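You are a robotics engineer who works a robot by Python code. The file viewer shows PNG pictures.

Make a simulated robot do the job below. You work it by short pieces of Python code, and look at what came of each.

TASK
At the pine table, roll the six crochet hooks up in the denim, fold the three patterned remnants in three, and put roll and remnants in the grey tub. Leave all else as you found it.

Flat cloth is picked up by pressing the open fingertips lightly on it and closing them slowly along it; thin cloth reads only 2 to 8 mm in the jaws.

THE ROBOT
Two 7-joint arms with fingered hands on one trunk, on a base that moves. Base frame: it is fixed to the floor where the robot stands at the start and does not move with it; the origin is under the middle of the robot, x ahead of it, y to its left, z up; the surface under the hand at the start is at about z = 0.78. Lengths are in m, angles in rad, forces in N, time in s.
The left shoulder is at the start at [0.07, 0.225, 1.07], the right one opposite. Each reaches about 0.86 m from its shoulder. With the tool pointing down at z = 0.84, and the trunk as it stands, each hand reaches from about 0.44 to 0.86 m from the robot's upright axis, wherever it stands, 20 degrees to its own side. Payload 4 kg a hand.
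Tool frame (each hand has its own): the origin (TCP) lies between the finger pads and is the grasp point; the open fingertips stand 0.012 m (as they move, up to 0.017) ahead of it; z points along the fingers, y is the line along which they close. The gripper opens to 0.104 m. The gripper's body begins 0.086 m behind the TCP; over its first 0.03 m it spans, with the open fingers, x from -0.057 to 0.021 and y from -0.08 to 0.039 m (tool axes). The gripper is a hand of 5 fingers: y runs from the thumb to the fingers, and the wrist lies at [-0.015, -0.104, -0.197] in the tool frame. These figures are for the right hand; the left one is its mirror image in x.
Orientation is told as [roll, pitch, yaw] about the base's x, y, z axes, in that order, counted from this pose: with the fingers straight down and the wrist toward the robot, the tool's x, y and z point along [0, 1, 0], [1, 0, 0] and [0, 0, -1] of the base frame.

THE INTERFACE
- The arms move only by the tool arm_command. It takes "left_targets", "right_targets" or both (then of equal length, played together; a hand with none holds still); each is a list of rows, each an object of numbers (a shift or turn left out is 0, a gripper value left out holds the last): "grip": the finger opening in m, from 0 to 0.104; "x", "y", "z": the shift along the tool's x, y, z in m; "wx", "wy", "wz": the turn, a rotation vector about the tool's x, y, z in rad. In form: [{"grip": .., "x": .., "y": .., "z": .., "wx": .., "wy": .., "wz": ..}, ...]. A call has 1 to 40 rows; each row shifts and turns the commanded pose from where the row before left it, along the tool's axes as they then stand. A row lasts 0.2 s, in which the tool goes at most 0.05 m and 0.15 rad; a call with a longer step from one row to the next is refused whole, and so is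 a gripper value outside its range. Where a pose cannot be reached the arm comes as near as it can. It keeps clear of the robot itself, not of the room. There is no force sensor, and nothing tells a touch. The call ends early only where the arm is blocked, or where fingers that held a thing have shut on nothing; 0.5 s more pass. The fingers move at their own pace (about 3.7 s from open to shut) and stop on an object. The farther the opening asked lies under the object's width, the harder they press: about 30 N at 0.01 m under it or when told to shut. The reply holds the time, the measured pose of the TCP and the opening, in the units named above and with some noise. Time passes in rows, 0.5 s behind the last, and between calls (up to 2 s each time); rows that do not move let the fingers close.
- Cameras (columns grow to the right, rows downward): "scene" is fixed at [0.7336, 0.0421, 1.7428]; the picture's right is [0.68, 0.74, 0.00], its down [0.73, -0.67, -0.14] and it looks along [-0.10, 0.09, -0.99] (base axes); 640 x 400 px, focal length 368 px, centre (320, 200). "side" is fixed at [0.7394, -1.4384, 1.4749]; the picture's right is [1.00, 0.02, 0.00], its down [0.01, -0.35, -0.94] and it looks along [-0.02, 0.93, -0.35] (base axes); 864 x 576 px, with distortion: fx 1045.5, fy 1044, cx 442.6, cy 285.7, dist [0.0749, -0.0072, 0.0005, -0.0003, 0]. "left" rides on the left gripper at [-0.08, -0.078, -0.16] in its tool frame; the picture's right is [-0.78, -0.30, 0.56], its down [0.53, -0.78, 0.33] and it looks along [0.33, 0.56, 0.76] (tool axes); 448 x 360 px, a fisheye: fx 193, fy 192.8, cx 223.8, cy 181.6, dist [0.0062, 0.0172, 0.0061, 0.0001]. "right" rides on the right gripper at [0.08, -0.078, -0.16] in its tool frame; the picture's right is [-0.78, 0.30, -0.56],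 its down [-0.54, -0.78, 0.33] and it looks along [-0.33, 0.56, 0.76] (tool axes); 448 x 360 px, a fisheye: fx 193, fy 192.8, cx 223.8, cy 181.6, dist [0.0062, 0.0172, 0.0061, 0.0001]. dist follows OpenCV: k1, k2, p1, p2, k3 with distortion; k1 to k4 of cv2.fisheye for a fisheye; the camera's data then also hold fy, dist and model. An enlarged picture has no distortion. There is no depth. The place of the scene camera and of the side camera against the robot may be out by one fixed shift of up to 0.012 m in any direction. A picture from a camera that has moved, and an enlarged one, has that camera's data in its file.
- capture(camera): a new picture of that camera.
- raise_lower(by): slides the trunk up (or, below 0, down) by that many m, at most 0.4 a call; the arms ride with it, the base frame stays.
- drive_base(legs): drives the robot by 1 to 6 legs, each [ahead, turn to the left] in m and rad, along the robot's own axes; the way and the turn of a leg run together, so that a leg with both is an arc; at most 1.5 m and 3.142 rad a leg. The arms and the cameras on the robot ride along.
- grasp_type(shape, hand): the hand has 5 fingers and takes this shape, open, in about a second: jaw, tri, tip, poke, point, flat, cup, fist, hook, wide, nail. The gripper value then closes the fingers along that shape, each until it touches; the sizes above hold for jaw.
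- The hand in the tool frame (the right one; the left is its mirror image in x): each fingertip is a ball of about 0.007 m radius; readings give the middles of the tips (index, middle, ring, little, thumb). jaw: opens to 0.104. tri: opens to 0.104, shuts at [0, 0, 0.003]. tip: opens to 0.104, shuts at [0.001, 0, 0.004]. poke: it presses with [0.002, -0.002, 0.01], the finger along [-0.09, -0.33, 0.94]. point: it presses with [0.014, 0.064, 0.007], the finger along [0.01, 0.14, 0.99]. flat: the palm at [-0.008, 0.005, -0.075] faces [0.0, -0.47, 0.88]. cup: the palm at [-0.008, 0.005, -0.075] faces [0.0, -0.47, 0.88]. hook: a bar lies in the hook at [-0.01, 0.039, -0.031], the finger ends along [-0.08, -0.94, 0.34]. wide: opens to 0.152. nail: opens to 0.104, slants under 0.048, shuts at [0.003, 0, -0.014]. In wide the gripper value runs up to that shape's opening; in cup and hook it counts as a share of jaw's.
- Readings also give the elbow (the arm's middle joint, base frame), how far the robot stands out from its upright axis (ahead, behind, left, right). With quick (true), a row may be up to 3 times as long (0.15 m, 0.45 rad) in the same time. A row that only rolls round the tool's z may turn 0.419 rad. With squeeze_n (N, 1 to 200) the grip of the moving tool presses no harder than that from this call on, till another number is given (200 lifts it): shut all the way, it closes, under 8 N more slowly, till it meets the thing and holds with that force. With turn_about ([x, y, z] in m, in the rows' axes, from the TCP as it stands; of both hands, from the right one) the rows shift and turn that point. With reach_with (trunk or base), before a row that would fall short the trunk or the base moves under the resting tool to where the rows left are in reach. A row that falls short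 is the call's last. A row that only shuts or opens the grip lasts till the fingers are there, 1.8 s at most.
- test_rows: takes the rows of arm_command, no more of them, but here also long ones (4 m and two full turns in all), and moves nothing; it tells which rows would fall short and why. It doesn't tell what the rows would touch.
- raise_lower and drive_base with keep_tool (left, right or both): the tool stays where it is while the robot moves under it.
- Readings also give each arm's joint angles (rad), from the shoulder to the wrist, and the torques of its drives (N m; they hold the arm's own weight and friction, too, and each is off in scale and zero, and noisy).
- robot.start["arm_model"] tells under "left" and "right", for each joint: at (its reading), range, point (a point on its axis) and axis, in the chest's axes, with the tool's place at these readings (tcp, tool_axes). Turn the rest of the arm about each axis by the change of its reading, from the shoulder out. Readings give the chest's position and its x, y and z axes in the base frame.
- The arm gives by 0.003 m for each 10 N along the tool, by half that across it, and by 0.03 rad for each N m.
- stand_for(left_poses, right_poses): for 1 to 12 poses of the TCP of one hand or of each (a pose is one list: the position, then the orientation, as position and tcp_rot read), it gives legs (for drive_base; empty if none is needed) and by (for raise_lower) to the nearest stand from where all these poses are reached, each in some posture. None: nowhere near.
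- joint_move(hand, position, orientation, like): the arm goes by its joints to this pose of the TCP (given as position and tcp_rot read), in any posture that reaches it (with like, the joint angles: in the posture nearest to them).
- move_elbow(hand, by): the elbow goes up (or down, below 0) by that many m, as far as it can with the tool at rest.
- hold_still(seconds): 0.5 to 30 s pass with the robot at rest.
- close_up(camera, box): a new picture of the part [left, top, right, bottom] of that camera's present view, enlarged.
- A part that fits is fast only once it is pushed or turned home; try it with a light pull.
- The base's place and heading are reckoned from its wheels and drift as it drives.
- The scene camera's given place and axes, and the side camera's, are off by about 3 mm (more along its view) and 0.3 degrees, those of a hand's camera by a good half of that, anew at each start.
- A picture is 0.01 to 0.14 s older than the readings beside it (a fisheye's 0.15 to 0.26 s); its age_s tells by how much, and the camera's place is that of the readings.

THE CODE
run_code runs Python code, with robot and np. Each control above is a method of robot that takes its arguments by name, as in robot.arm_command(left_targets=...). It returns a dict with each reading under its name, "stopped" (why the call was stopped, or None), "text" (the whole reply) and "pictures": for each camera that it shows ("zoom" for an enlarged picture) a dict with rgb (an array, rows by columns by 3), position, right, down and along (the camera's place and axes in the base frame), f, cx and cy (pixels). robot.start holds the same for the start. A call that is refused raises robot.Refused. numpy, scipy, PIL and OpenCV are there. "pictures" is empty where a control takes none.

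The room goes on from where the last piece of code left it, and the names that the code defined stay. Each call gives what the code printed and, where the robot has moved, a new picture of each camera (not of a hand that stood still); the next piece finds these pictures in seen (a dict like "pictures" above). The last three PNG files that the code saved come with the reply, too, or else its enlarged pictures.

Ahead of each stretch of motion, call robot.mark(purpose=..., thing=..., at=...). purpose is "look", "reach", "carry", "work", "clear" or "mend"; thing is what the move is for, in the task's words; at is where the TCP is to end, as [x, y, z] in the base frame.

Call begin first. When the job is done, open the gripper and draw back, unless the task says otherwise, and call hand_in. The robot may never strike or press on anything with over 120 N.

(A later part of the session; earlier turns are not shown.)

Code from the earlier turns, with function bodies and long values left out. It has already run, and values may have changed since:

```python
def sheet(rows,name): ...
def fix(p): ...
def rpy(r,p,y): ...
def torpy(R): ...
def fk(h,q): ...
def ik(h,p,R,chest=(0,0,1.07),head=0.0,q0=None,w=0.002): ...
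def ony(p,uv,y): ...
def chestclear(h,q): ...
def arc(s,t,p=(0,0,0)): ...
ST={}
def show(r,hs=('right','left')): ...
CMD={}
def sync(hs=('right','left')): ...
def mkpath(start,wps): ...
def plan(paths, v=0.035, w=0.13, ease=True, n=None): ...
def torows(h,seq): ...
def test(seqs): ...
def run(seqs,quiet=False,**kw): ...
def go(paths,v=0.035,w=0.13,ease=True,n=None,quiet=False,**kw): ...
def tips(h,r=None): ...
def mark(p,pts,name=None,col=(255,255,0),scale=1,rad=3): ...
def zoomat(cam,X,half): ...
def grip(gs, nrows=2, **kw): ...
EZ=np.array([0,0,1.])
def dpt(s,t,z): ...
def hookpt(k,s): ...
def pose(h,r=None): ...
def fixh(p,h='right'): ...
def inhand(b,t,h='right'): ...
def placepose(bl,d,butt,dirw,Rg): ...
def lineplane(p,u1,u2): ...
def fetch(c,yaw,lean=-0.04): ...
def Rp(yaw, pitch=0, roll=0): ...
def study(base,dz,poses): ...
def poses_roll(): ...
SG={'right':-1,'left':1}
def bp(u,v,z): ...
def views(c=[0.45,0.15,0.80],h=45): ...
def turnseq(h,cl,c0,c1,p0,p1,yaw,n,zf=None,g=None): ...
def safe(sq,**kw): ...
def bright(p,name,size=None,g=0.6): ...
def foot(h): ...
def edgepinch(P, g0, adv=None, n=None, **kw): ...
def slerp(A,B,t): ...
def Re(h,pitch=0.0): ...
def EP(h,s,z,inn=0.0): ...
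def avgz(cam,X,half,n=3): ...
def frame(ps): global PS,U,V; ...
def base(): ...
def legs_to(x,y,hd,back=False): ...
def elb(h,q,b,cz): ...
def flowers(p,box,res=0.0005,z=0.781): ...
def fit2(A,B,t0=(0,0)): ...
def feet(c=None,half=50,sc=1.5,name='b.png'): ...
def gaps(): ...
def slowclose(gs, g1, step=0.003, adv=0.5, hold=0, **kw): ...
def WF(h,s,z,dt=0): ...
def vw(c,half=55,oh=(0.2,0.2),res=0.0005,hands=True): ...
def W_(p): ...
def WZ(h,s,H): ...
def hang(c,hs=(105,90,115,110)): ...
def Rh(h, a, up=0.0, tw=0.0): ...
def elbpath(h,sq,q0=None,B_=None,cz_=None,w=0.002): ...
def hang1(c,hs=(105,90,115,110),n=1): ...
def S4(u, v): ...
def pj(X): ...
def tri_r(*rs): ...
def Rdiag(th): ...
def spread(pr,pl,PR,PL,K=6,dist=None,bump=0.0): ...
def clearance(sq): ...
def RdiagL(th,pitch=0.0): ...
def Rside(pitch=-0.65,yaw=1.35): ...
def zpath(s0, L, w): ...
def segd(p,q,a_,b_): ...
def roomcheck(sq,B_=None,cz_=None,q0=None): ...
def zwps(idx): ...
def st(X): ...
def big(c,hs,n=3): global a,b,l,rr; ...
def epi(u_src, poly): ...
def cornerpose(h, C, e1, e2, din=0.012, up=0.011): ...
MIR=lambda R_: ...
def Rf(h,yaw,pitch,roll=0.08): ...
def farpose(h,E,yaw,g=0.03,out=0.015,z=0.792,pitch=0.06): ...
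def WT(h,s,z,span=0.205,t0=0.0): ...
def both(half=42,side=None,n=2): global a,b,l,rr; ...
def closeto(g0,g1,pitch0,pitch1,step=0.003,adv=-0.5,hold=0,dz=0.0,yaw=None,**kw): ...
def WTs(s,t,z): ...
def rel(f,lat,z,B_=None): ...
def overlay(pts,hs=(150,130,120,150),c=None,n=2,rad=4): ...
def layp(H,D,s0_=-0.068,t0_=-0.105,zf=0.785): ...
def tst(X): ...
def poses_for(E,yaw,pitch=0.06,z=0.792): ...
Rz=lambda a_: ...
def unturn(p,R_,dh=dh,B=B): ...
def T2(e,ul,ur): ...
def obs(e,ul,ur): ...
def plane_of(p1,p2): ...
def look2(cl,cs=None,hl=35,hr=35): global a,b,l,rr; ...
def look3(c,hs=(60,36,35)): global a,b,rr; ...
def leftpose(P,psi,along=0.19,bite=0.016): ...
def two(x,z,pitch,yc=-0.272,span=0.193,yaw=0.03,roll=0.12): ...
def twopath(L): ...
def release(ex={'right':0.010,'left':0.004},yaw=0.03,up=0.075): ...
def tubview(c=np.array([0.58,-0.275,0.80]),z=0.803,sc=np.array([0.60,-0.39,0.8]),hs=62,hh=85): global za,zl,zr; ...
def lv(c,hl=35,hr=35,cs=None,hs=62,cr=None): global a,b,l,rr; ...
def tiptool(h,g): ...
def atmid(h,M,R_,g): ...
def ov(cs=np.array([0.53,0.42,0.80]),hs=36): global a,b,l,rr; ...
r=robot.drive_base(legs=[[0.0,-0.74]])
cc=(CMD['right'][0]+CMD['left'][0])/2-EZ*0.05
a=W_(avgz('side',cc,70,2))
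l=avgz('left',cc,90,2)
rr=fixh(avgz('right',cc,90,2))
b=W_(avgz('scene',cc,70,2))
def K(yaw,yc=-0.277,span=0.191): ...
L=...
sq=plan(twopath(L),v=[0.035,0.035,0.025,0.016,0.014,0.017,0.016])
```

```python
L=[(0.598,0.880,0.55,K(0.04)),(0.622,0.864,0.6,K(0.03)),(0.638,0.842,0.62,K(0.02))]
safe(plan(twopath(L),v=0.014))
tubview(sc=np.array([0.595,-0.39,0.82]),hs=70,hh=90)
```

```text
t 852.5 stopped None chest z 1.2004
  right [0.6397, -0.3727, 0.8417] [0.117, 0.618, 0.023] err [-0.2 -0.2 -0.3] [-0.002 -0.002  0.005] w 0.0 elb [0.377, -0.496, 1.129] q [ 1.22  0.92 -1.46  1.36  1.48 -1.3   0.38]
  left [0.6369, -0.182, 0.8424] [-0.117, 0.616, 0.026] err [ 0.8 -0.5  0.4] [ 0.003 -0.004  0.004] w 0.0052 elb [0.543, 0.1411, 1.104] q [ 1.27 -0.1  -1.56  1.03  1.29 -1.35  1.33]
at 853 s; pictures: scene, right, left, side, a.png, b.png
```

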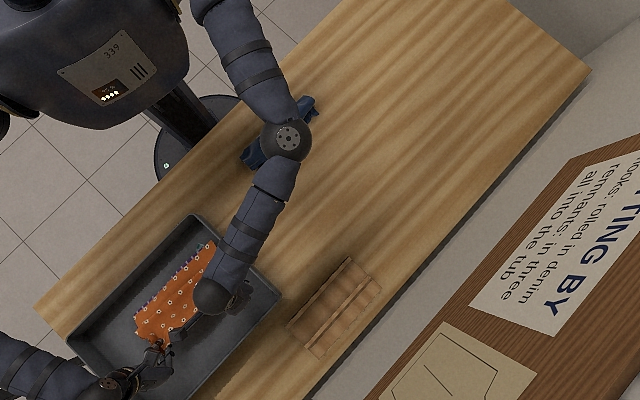

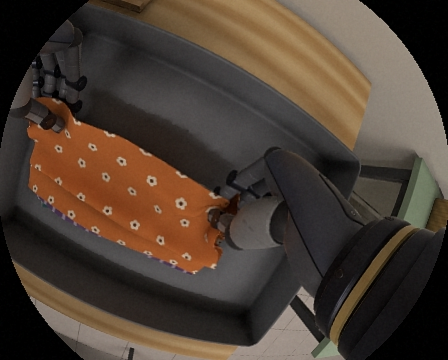

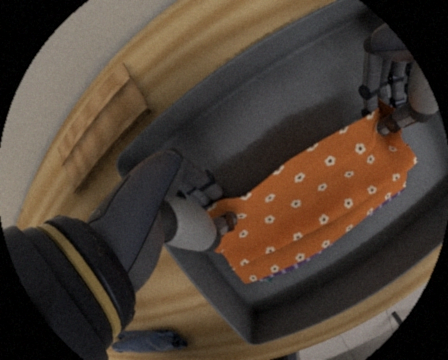

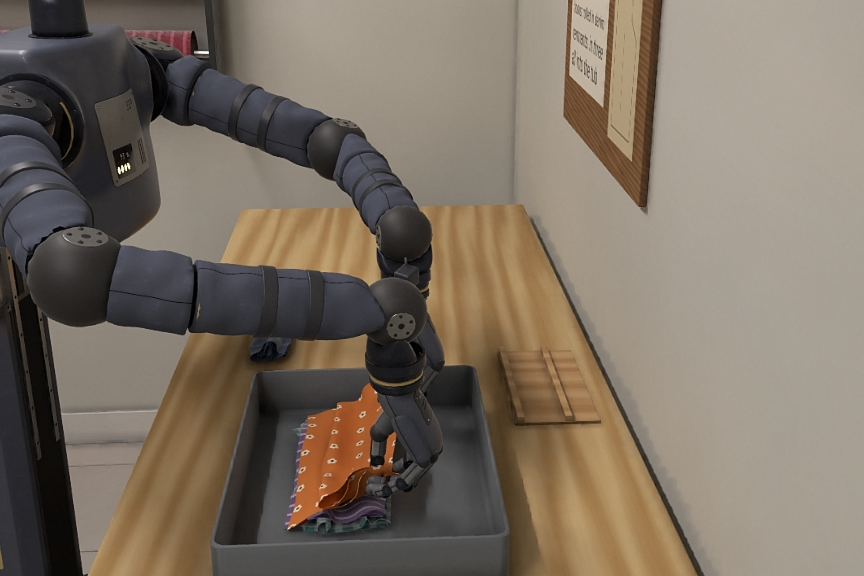

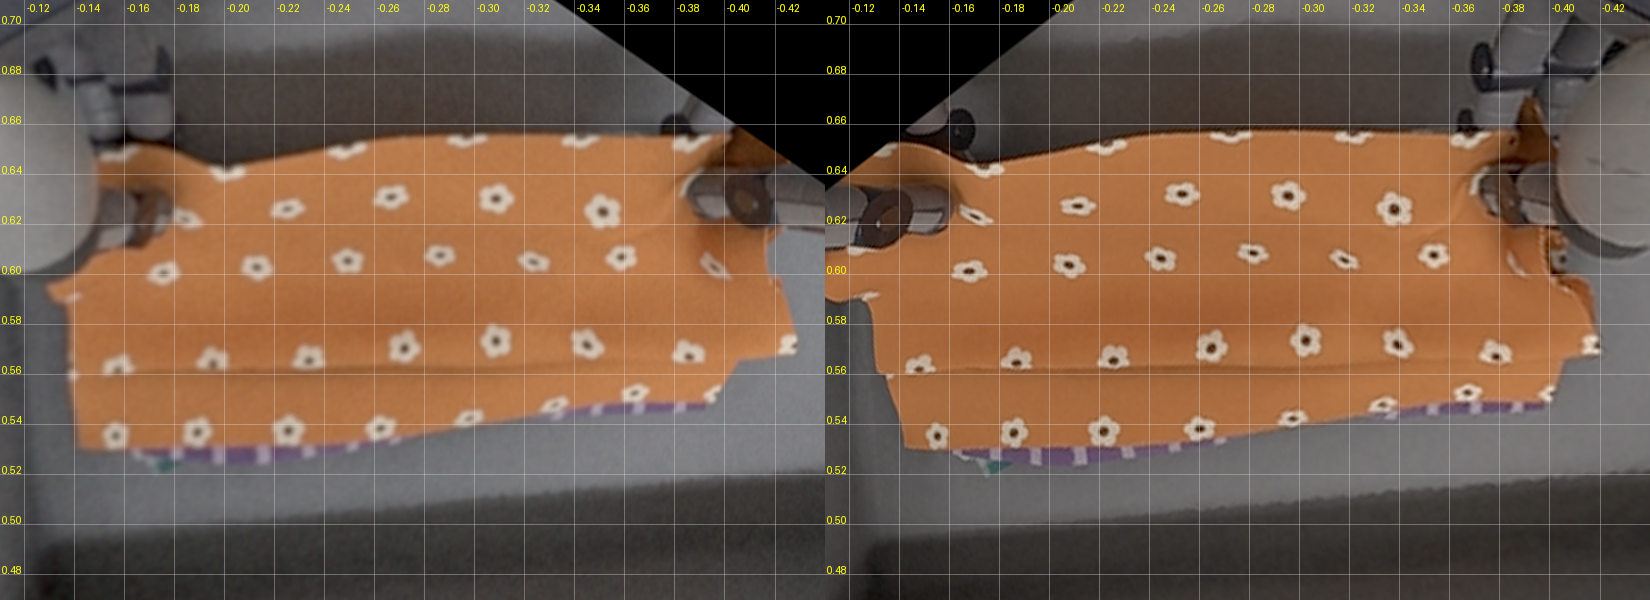

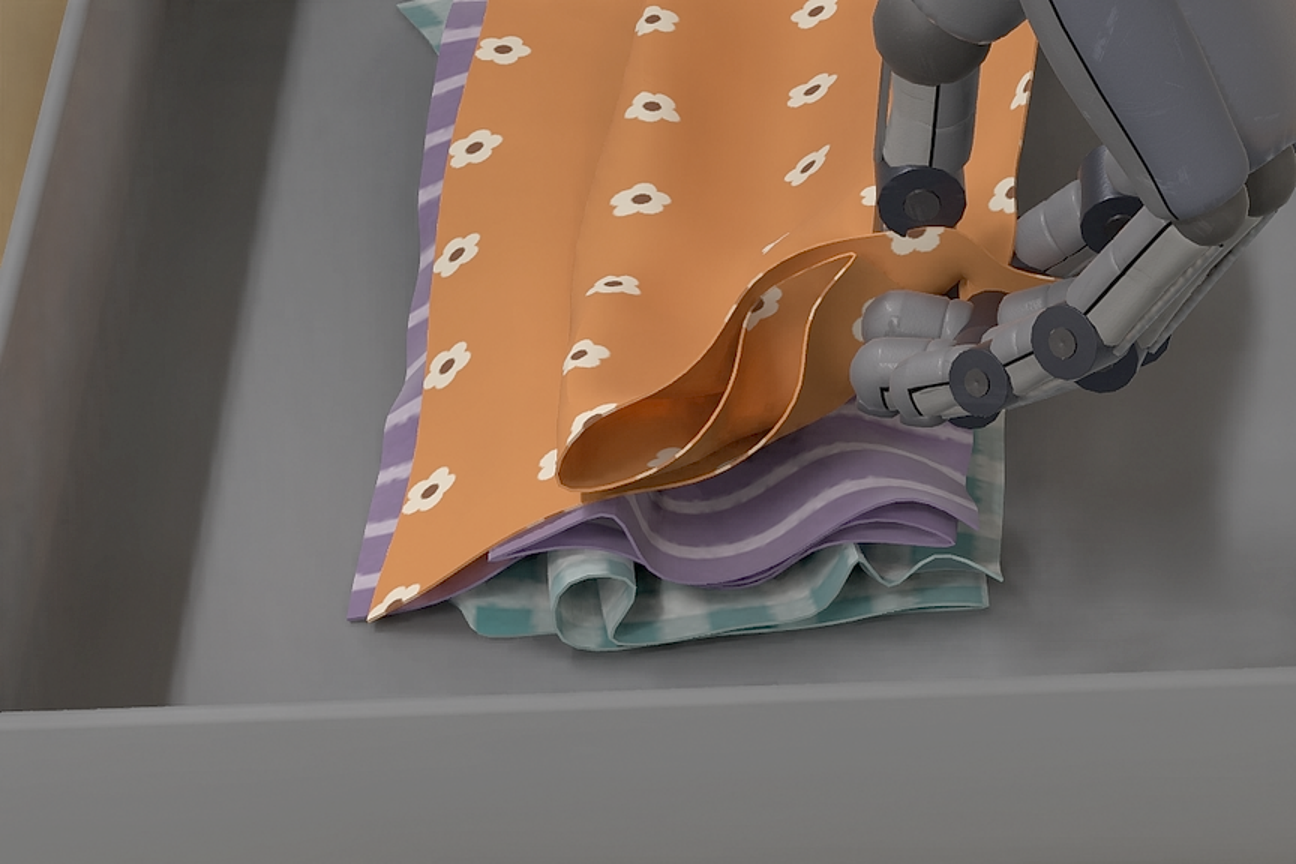

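```python
robot.mark(purpose="carry",thing="orange remnant",at=[0.655,-0.372,0.828])
L=[(0.648,0.829,0.62,K(0.02))]
sq=plan(twopath(L),v=0.008)
d=np.array([np.cos(0.02),np.sin(0.02),0])
for h in SG:
    p0,R_,_=sq[h][-1]
    sq[h]+=[(p0+d*f+EZ*z,R_,g) for f,z,g in((0.001,0.002,0.013),(0.003,0.004,0.013),(0.006,0.005,0.013),(0.008,0.005,0.013))]
safe(sq)
tubview(sc=np.array([0.61,-0.39,0.82]),hs=70,hh=90)
```

```text
t 855.1 stopped None chest z 1.2018
  right [0.6583, -0.3724, 0.8332] [0.117, 0.616, 0.024] err [ 0.4 -0.1 -0.8] [-0.002 -0.004  0.006] w 0.0125 elb [0.393, -0.483, 1.127] q [ 1.23  0.86 -1.48  1.25  1.5  -1.28  0.34]
  left [0.6544, -0.1819, 0.8343] [-0.117, 0.614, 0.026] err [ 0.3 -0.5  0.3] [ 0.003 -0.006  0.004] w 0.0122 elb [0.539, 0.13, 1.102] q [ 1.26 -0.13 -1.55  0.92  1.29 -1.33  1.25]
at 855 s; pictures: scene, right, left, side, a.png, b.png
```

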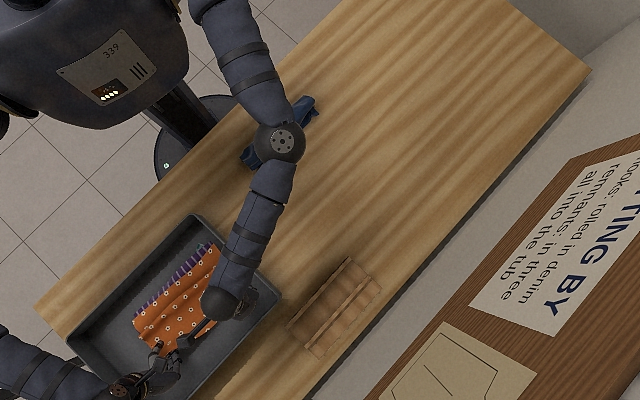

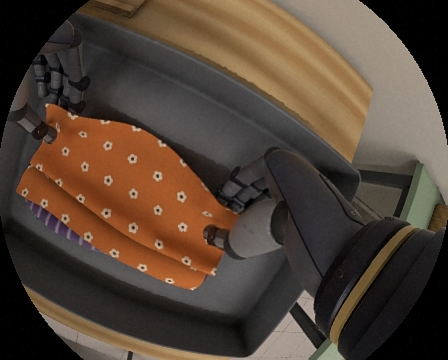

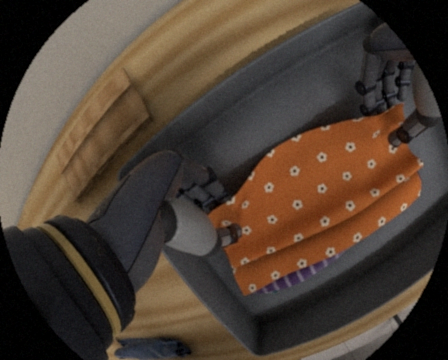

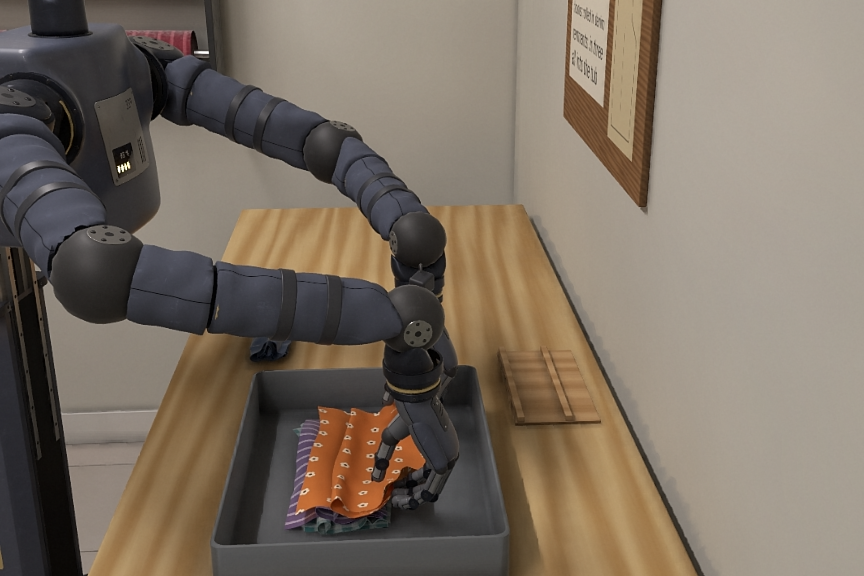

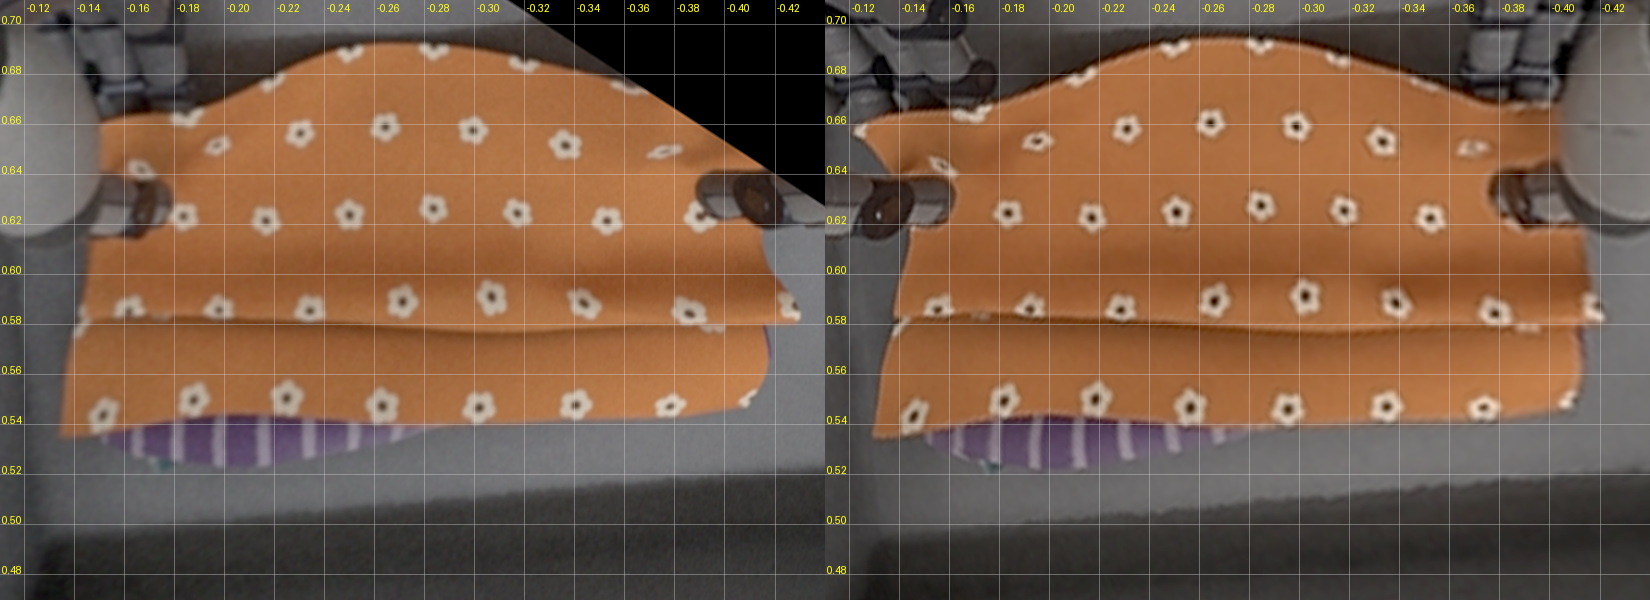

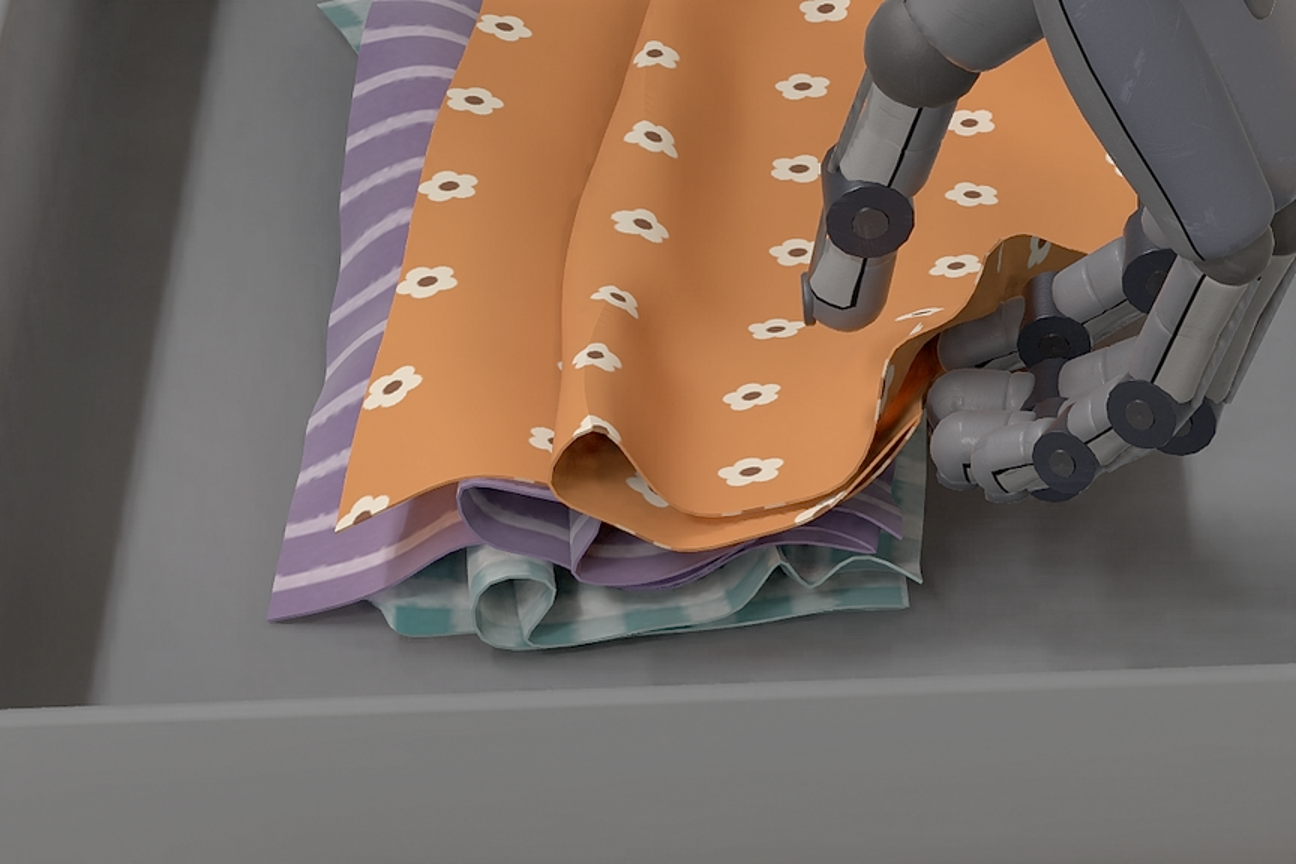

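```python
def cv():
    global a,b,l,rr,l2,r2
    a=W_(avgz('side',CMD['right'][0]+[0,-0.02,-0.005],30,3));b=W_(avgz('scene',np.array([0.66,-0.28,0.82]),50,3))
    l=avgz('left',CMD['left'][0],35,3);rr=fixh(avgz('right',CMD['right'][0],35,3))
    l2=avgz('left',CMD['right'][0],30,3);r2=fixh(avgz('right',CMD['left'][0],30,3))
    sheet([[bright(a,None,(864,576),0.7),bright(b,None,(864,540),0.6)]],'a.png')
    sheet([[bright(l,None,(600,600),0.6),bright(rr,None,(600,600),0.6)],[bright(r2,None,(600,600),0.6),bright(l2,None,(600,600),0.6)]],'b.png')
    for h in SG:
        p,R_=np.array(ST['r'][h+'_position']),rpy(*ST['r'][h+'_tcp_rot']);print(h,(p+np.array(ST['r'][h+'_fingertips'])@R_.T).round(3).tolist())
cv()
```

```text
right [[0.668, -0.366, 0.822], [0.667, -0.384, 0.82], [0.669, -0.4, 0.822], [0.677, -0.416, 0.83], [0.644, -0.372, 0.84]]
left [[0.664, -0.188, 0.824], [0.663, -0.171, 0.821], [0.663, -0.154, 0.823], [0.67, -0.138, 0.83], [0.642, -0.182, 0.839]]
at 855 s; pictures: a.png, b.png
```

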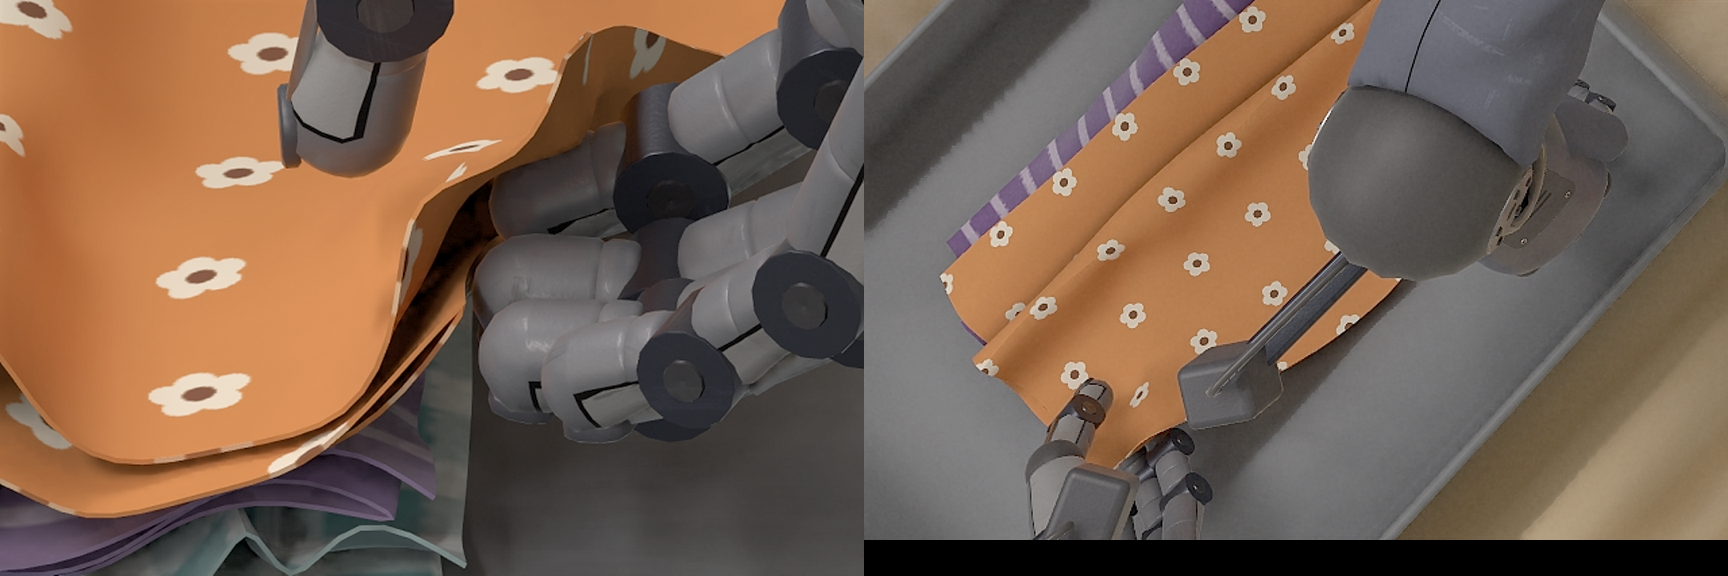

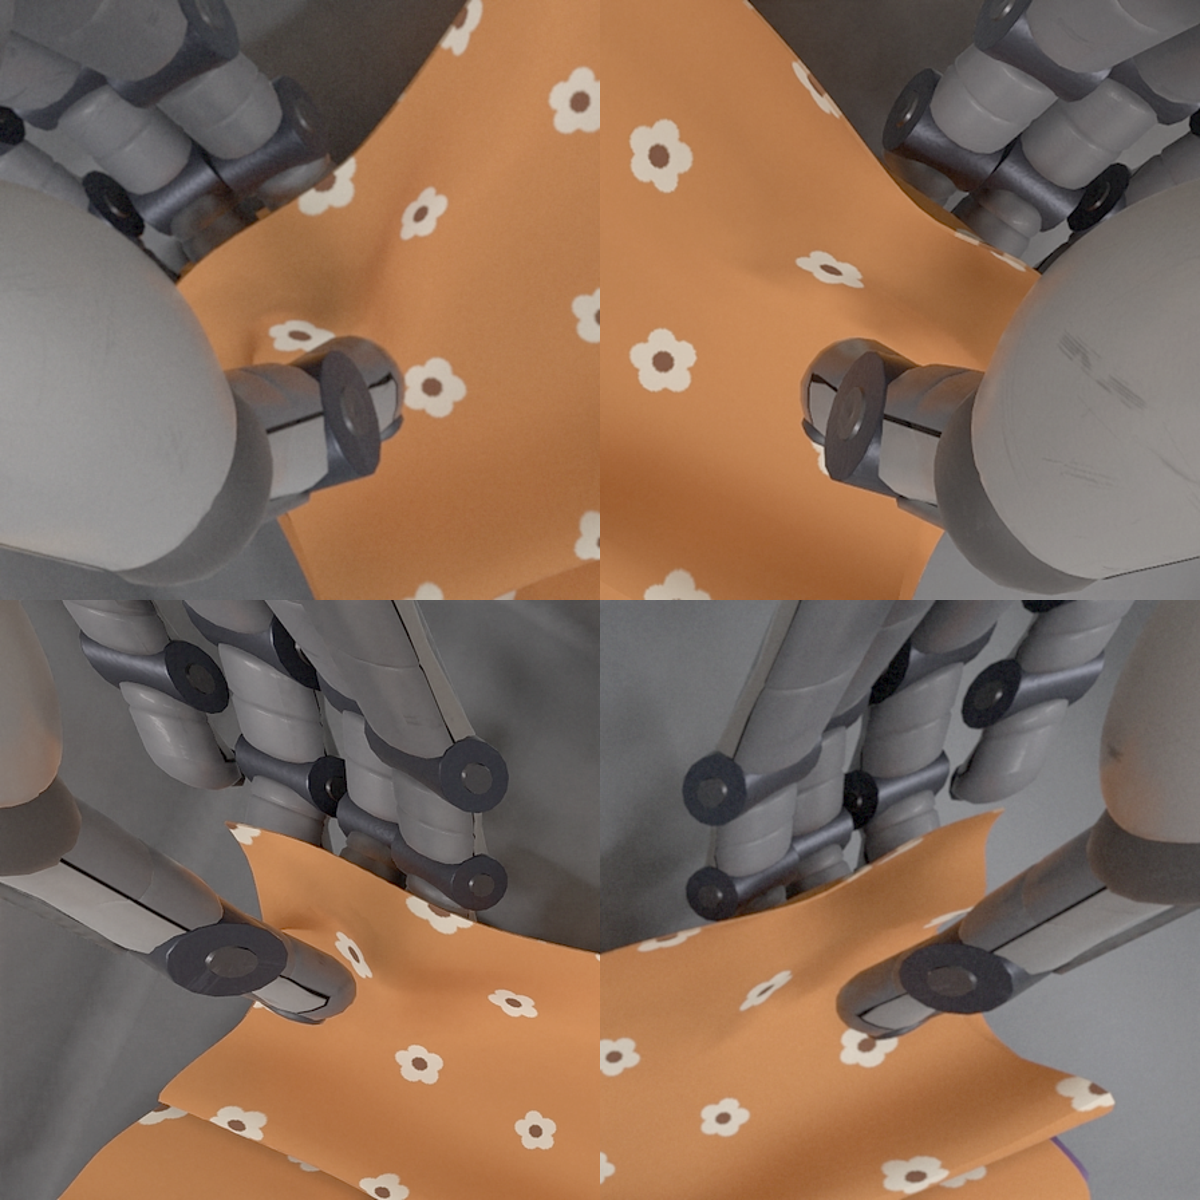

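```python
robot.mark(purpose="mend",thing="orange remnant",at=(CMD['right'][0]+[0.003,0,0.007]).tolist())
safe({h:[(CMD[h][0]+d*f+EZ*z,CMD[h][1],None) for f,z in((0.002,0.002),(0.004,0.005),(0.003,0.007))] for h in SG})
cv()
```

```text
t 856.1 stopped None chest z 1.2018
  right [0.6612, -0.3727, 0.8404] [0.117, 0.616, 0.023] err [ 0.3 -0.4 -0.6] [-0.002 -0.004  0.005] w 0.0128 elb [0.395, -0.483, 1.129] q [ 1.24  0.86 -1.48  1.25  1.5  -1.3   0.34]
  left [0.6578, -0.1813, 0.8413] [-0.117, 0.614, 0.026] err [ 0.7 -0.   0.3] [ 0.003 -0.006  0.004] w 0.0122 elb [0.541, 0.13, 1.106] q [ 1.27 -0.13 -1.54  0.92  1.3  -1.34  1.25]
right [[0.671, -0.367, 0.829], [0.67, -0.384, 0.828], [0.671, -0.4, 0.829], [0.679, -0.417, 0.837], [0.647, -0.373, 0.847]]
left [[0.667, -0.187, 0.831], [0.667, -0.171, 0.828], [0.666, -0.154, 0.83], [0.673, -0.138, 0.837], [0.645, -0.181, 0.846]]
at 856 s; pictures: scene, right, left, side, a.png, b.png
```

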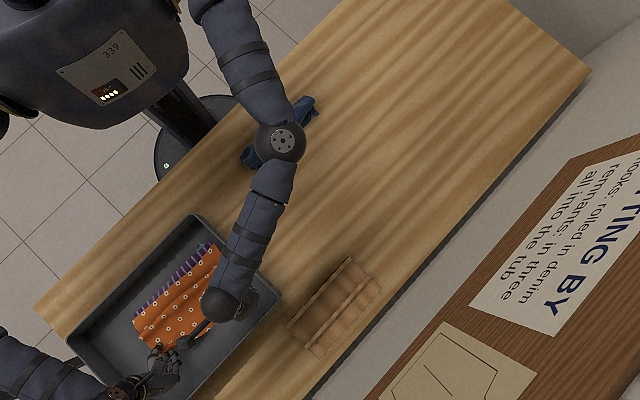

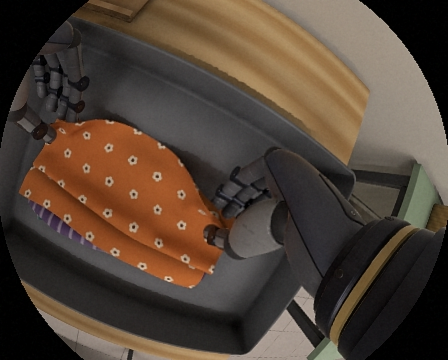

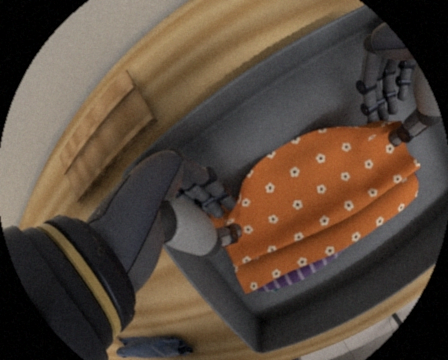

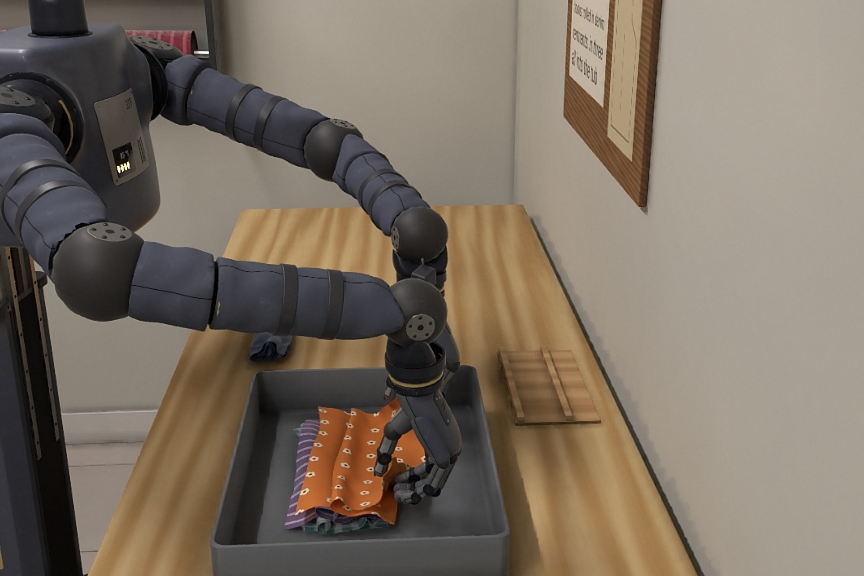

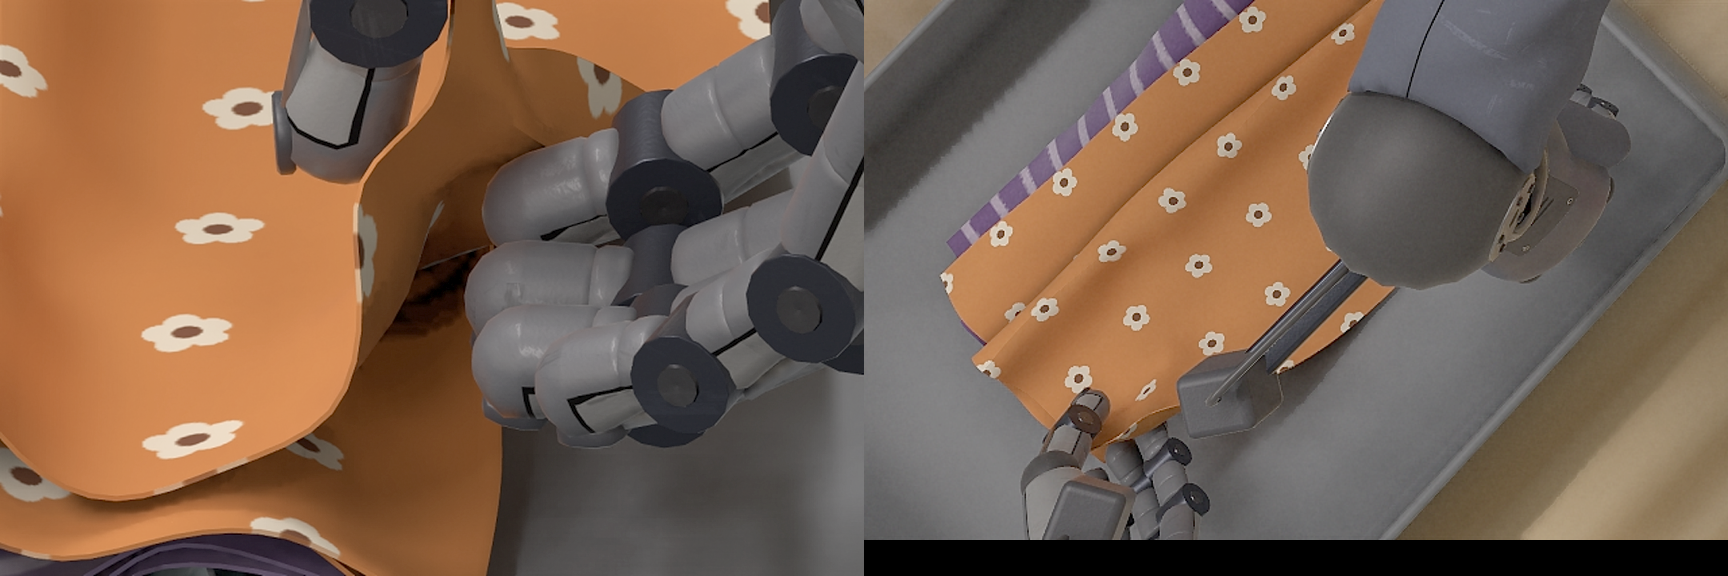

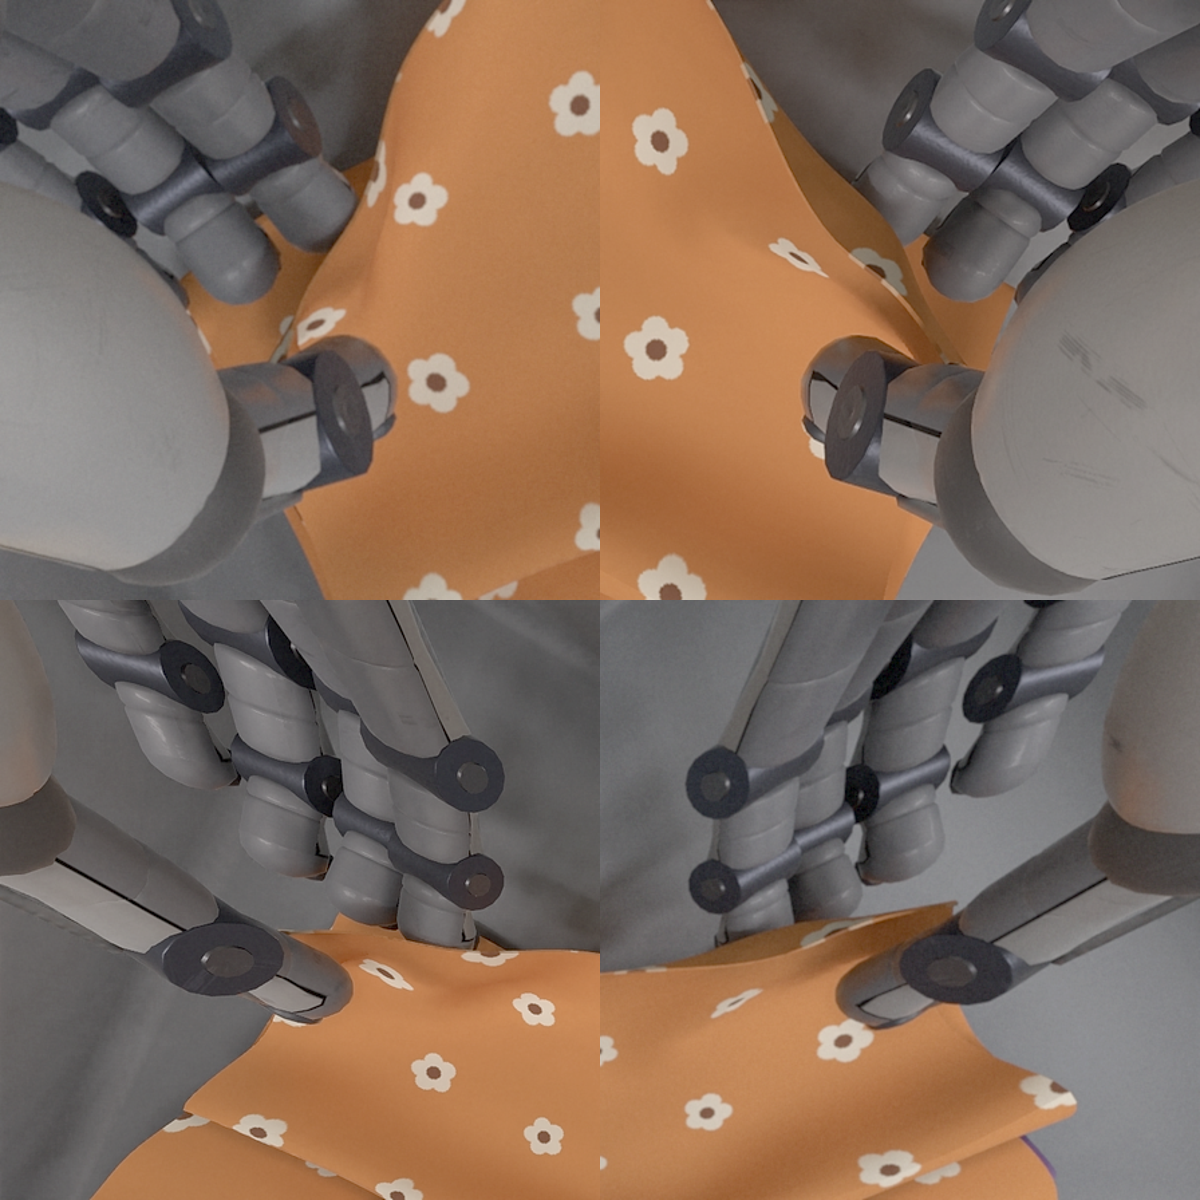

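```python
seq={}
for h in SG:
    p0,R_=CMD[h];adv={'right':0.005,'left':0.008}[h];p1=p0+R_[:,2]*adv-d*0.002
    seq[h]=[((p0+p1)/2,R_,None),(p1,R_,None),(p1,R_,0.0),(p1,R_,0.0)]
robot.mark(purpose="mend",thing="orange remnant",at=seq['right'][-1][0].tolist())
safe(seq,squeeze_n=25)
cv()
```

```text
t 858.5 stopped None chest z 1.2018
  right [0.6564, -0.372, 0.8364] [0.117, 0.616, 0.023] err [ 0.4 -0.2 -0.6] [-0.002 -0.004  0.005] w 0.0 elb [0.392, -0.485, 1.128] q [ 1.23  0.87 -1.48  1.27  1.49 -1.29  0.34]
  left [0.6512, -0.1823, 0.8347] [-0.117, 0.614, 0.026] err [0.7 0.1 0.2] [ 0.003 -0.006  0.004] w 0.0 elb [0.54, 0.131, 1.101] q [ 1.25 -0.13 -1.55  0.94  1.28 -1.34  1.26]
right [[0.657, -0.365, 0.832], [0.654, -0.384, 0.831], [0.654, -0.399, 0.834], [0.663, -0.415, 0.841], [0.652, -0.374, 0.836]]
left [[0.652, -0.188, 0.831], [0.649, -0.176, 0.828], [0.649, -0.155, 0.832], [0.655, -0.138, 0.84], [0.648, -0.182, 0.833]]
at 859 s; pictures: scene, right, left, side, a.png, b.png
```

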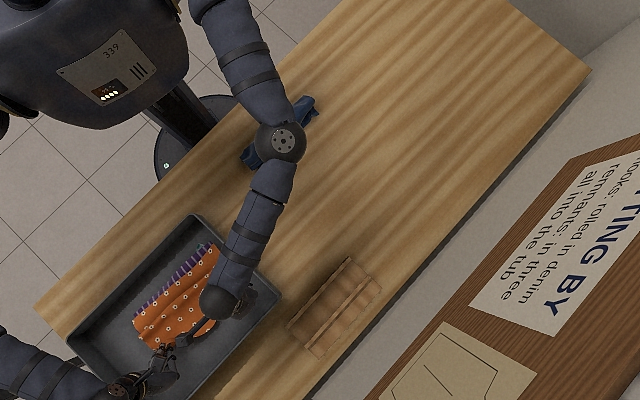

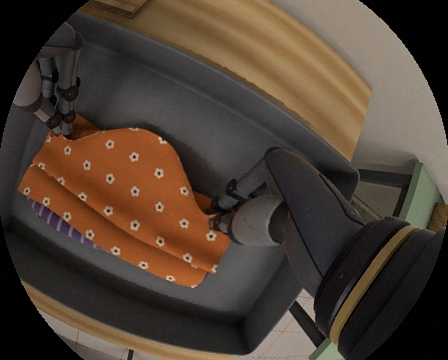

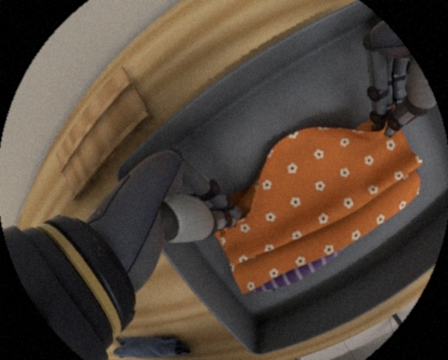

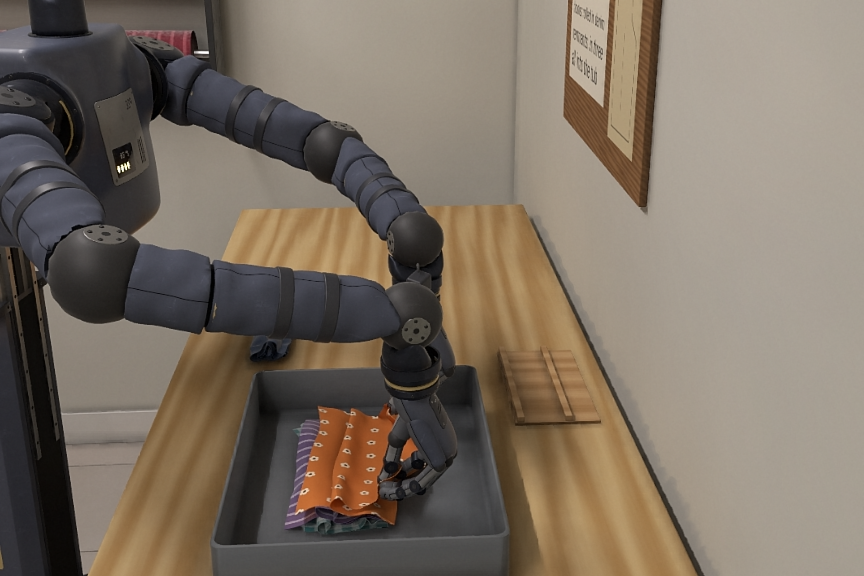

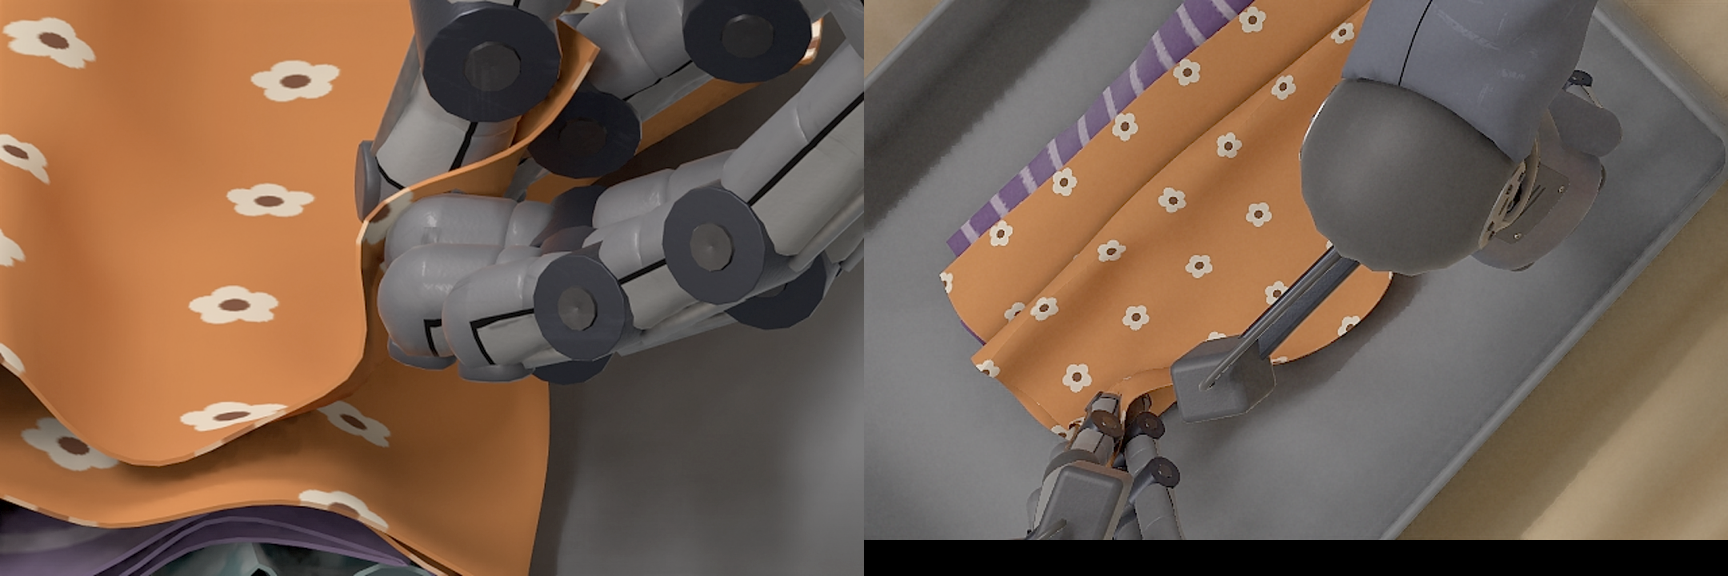

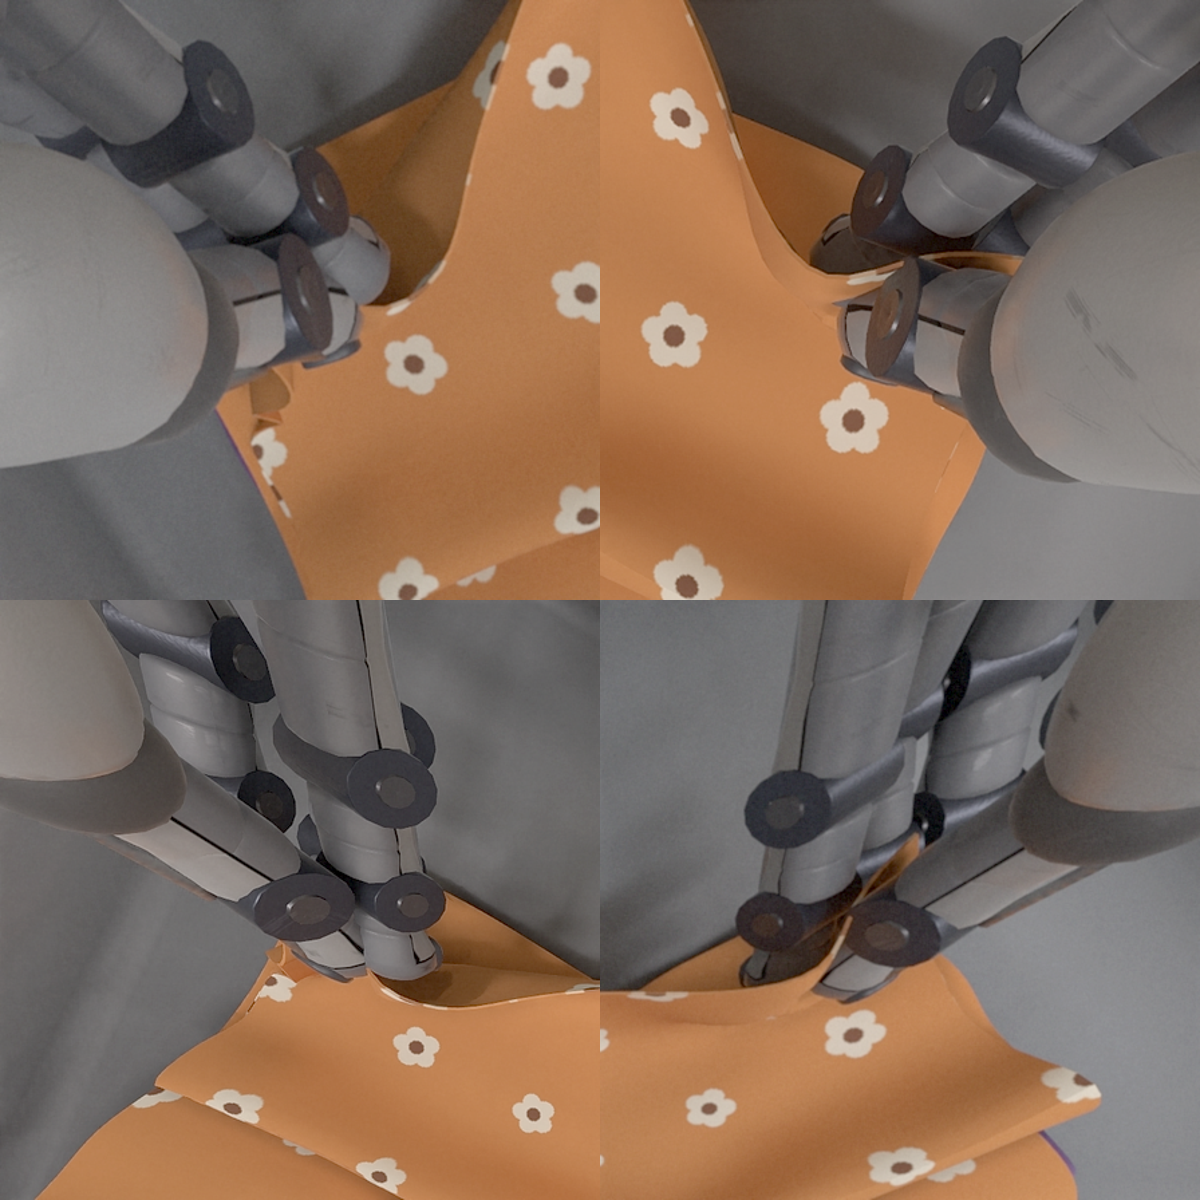

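```python
robot.mark(purpose="mend",thing="orange remnant",at=[0.65,-0.378,0.835])
safe(plan(twopath([(0.640,0.858,0.55,K(0.025,-0.277,0.197))]),v=0.009))
cv()
```

```text
t 860.3 stopped None chest z 1.2005
  right [0.6425, -0.3757, 0.8576] [0.12, 0.553, 0.024] err [ 0.  -0.2 -0.4] [-0.     0.003 -0.001] w 0.0 elb [0.365, -0.506, 1.138] q [ 1.24  0.97 -1.46  1.43  1.47 -1.26  0.4 ]
  left [0.6378, -0.1784, 0.8576] [-0.117, 0.552, 0.028] err [ 0.3  0.1 -0.4] [0.003 0.002 0.001] w 0.0 elb [0.549, 0.152, 1.115] q [ 1.31 -0.06 -1.58  1.14  1.25 -1.35  1.41]
right [[0.643, -0.368, 0.853], [0.641, -0.387, 0.852], [0.641, -0.403, 0.855], [0.648, -0.419, 0.862], [0.638, -0.378, 0.856]]
left [[0.638, -0.184, 0.854], [0.635, -0.166, 0.852], [0.636, -0.151, 0.855], [0.641, -0.134, 0.863], [0.635, -0.176, 0.856]]
at 867 s; pictures: scene, right, left, side, a.png, b.png
```

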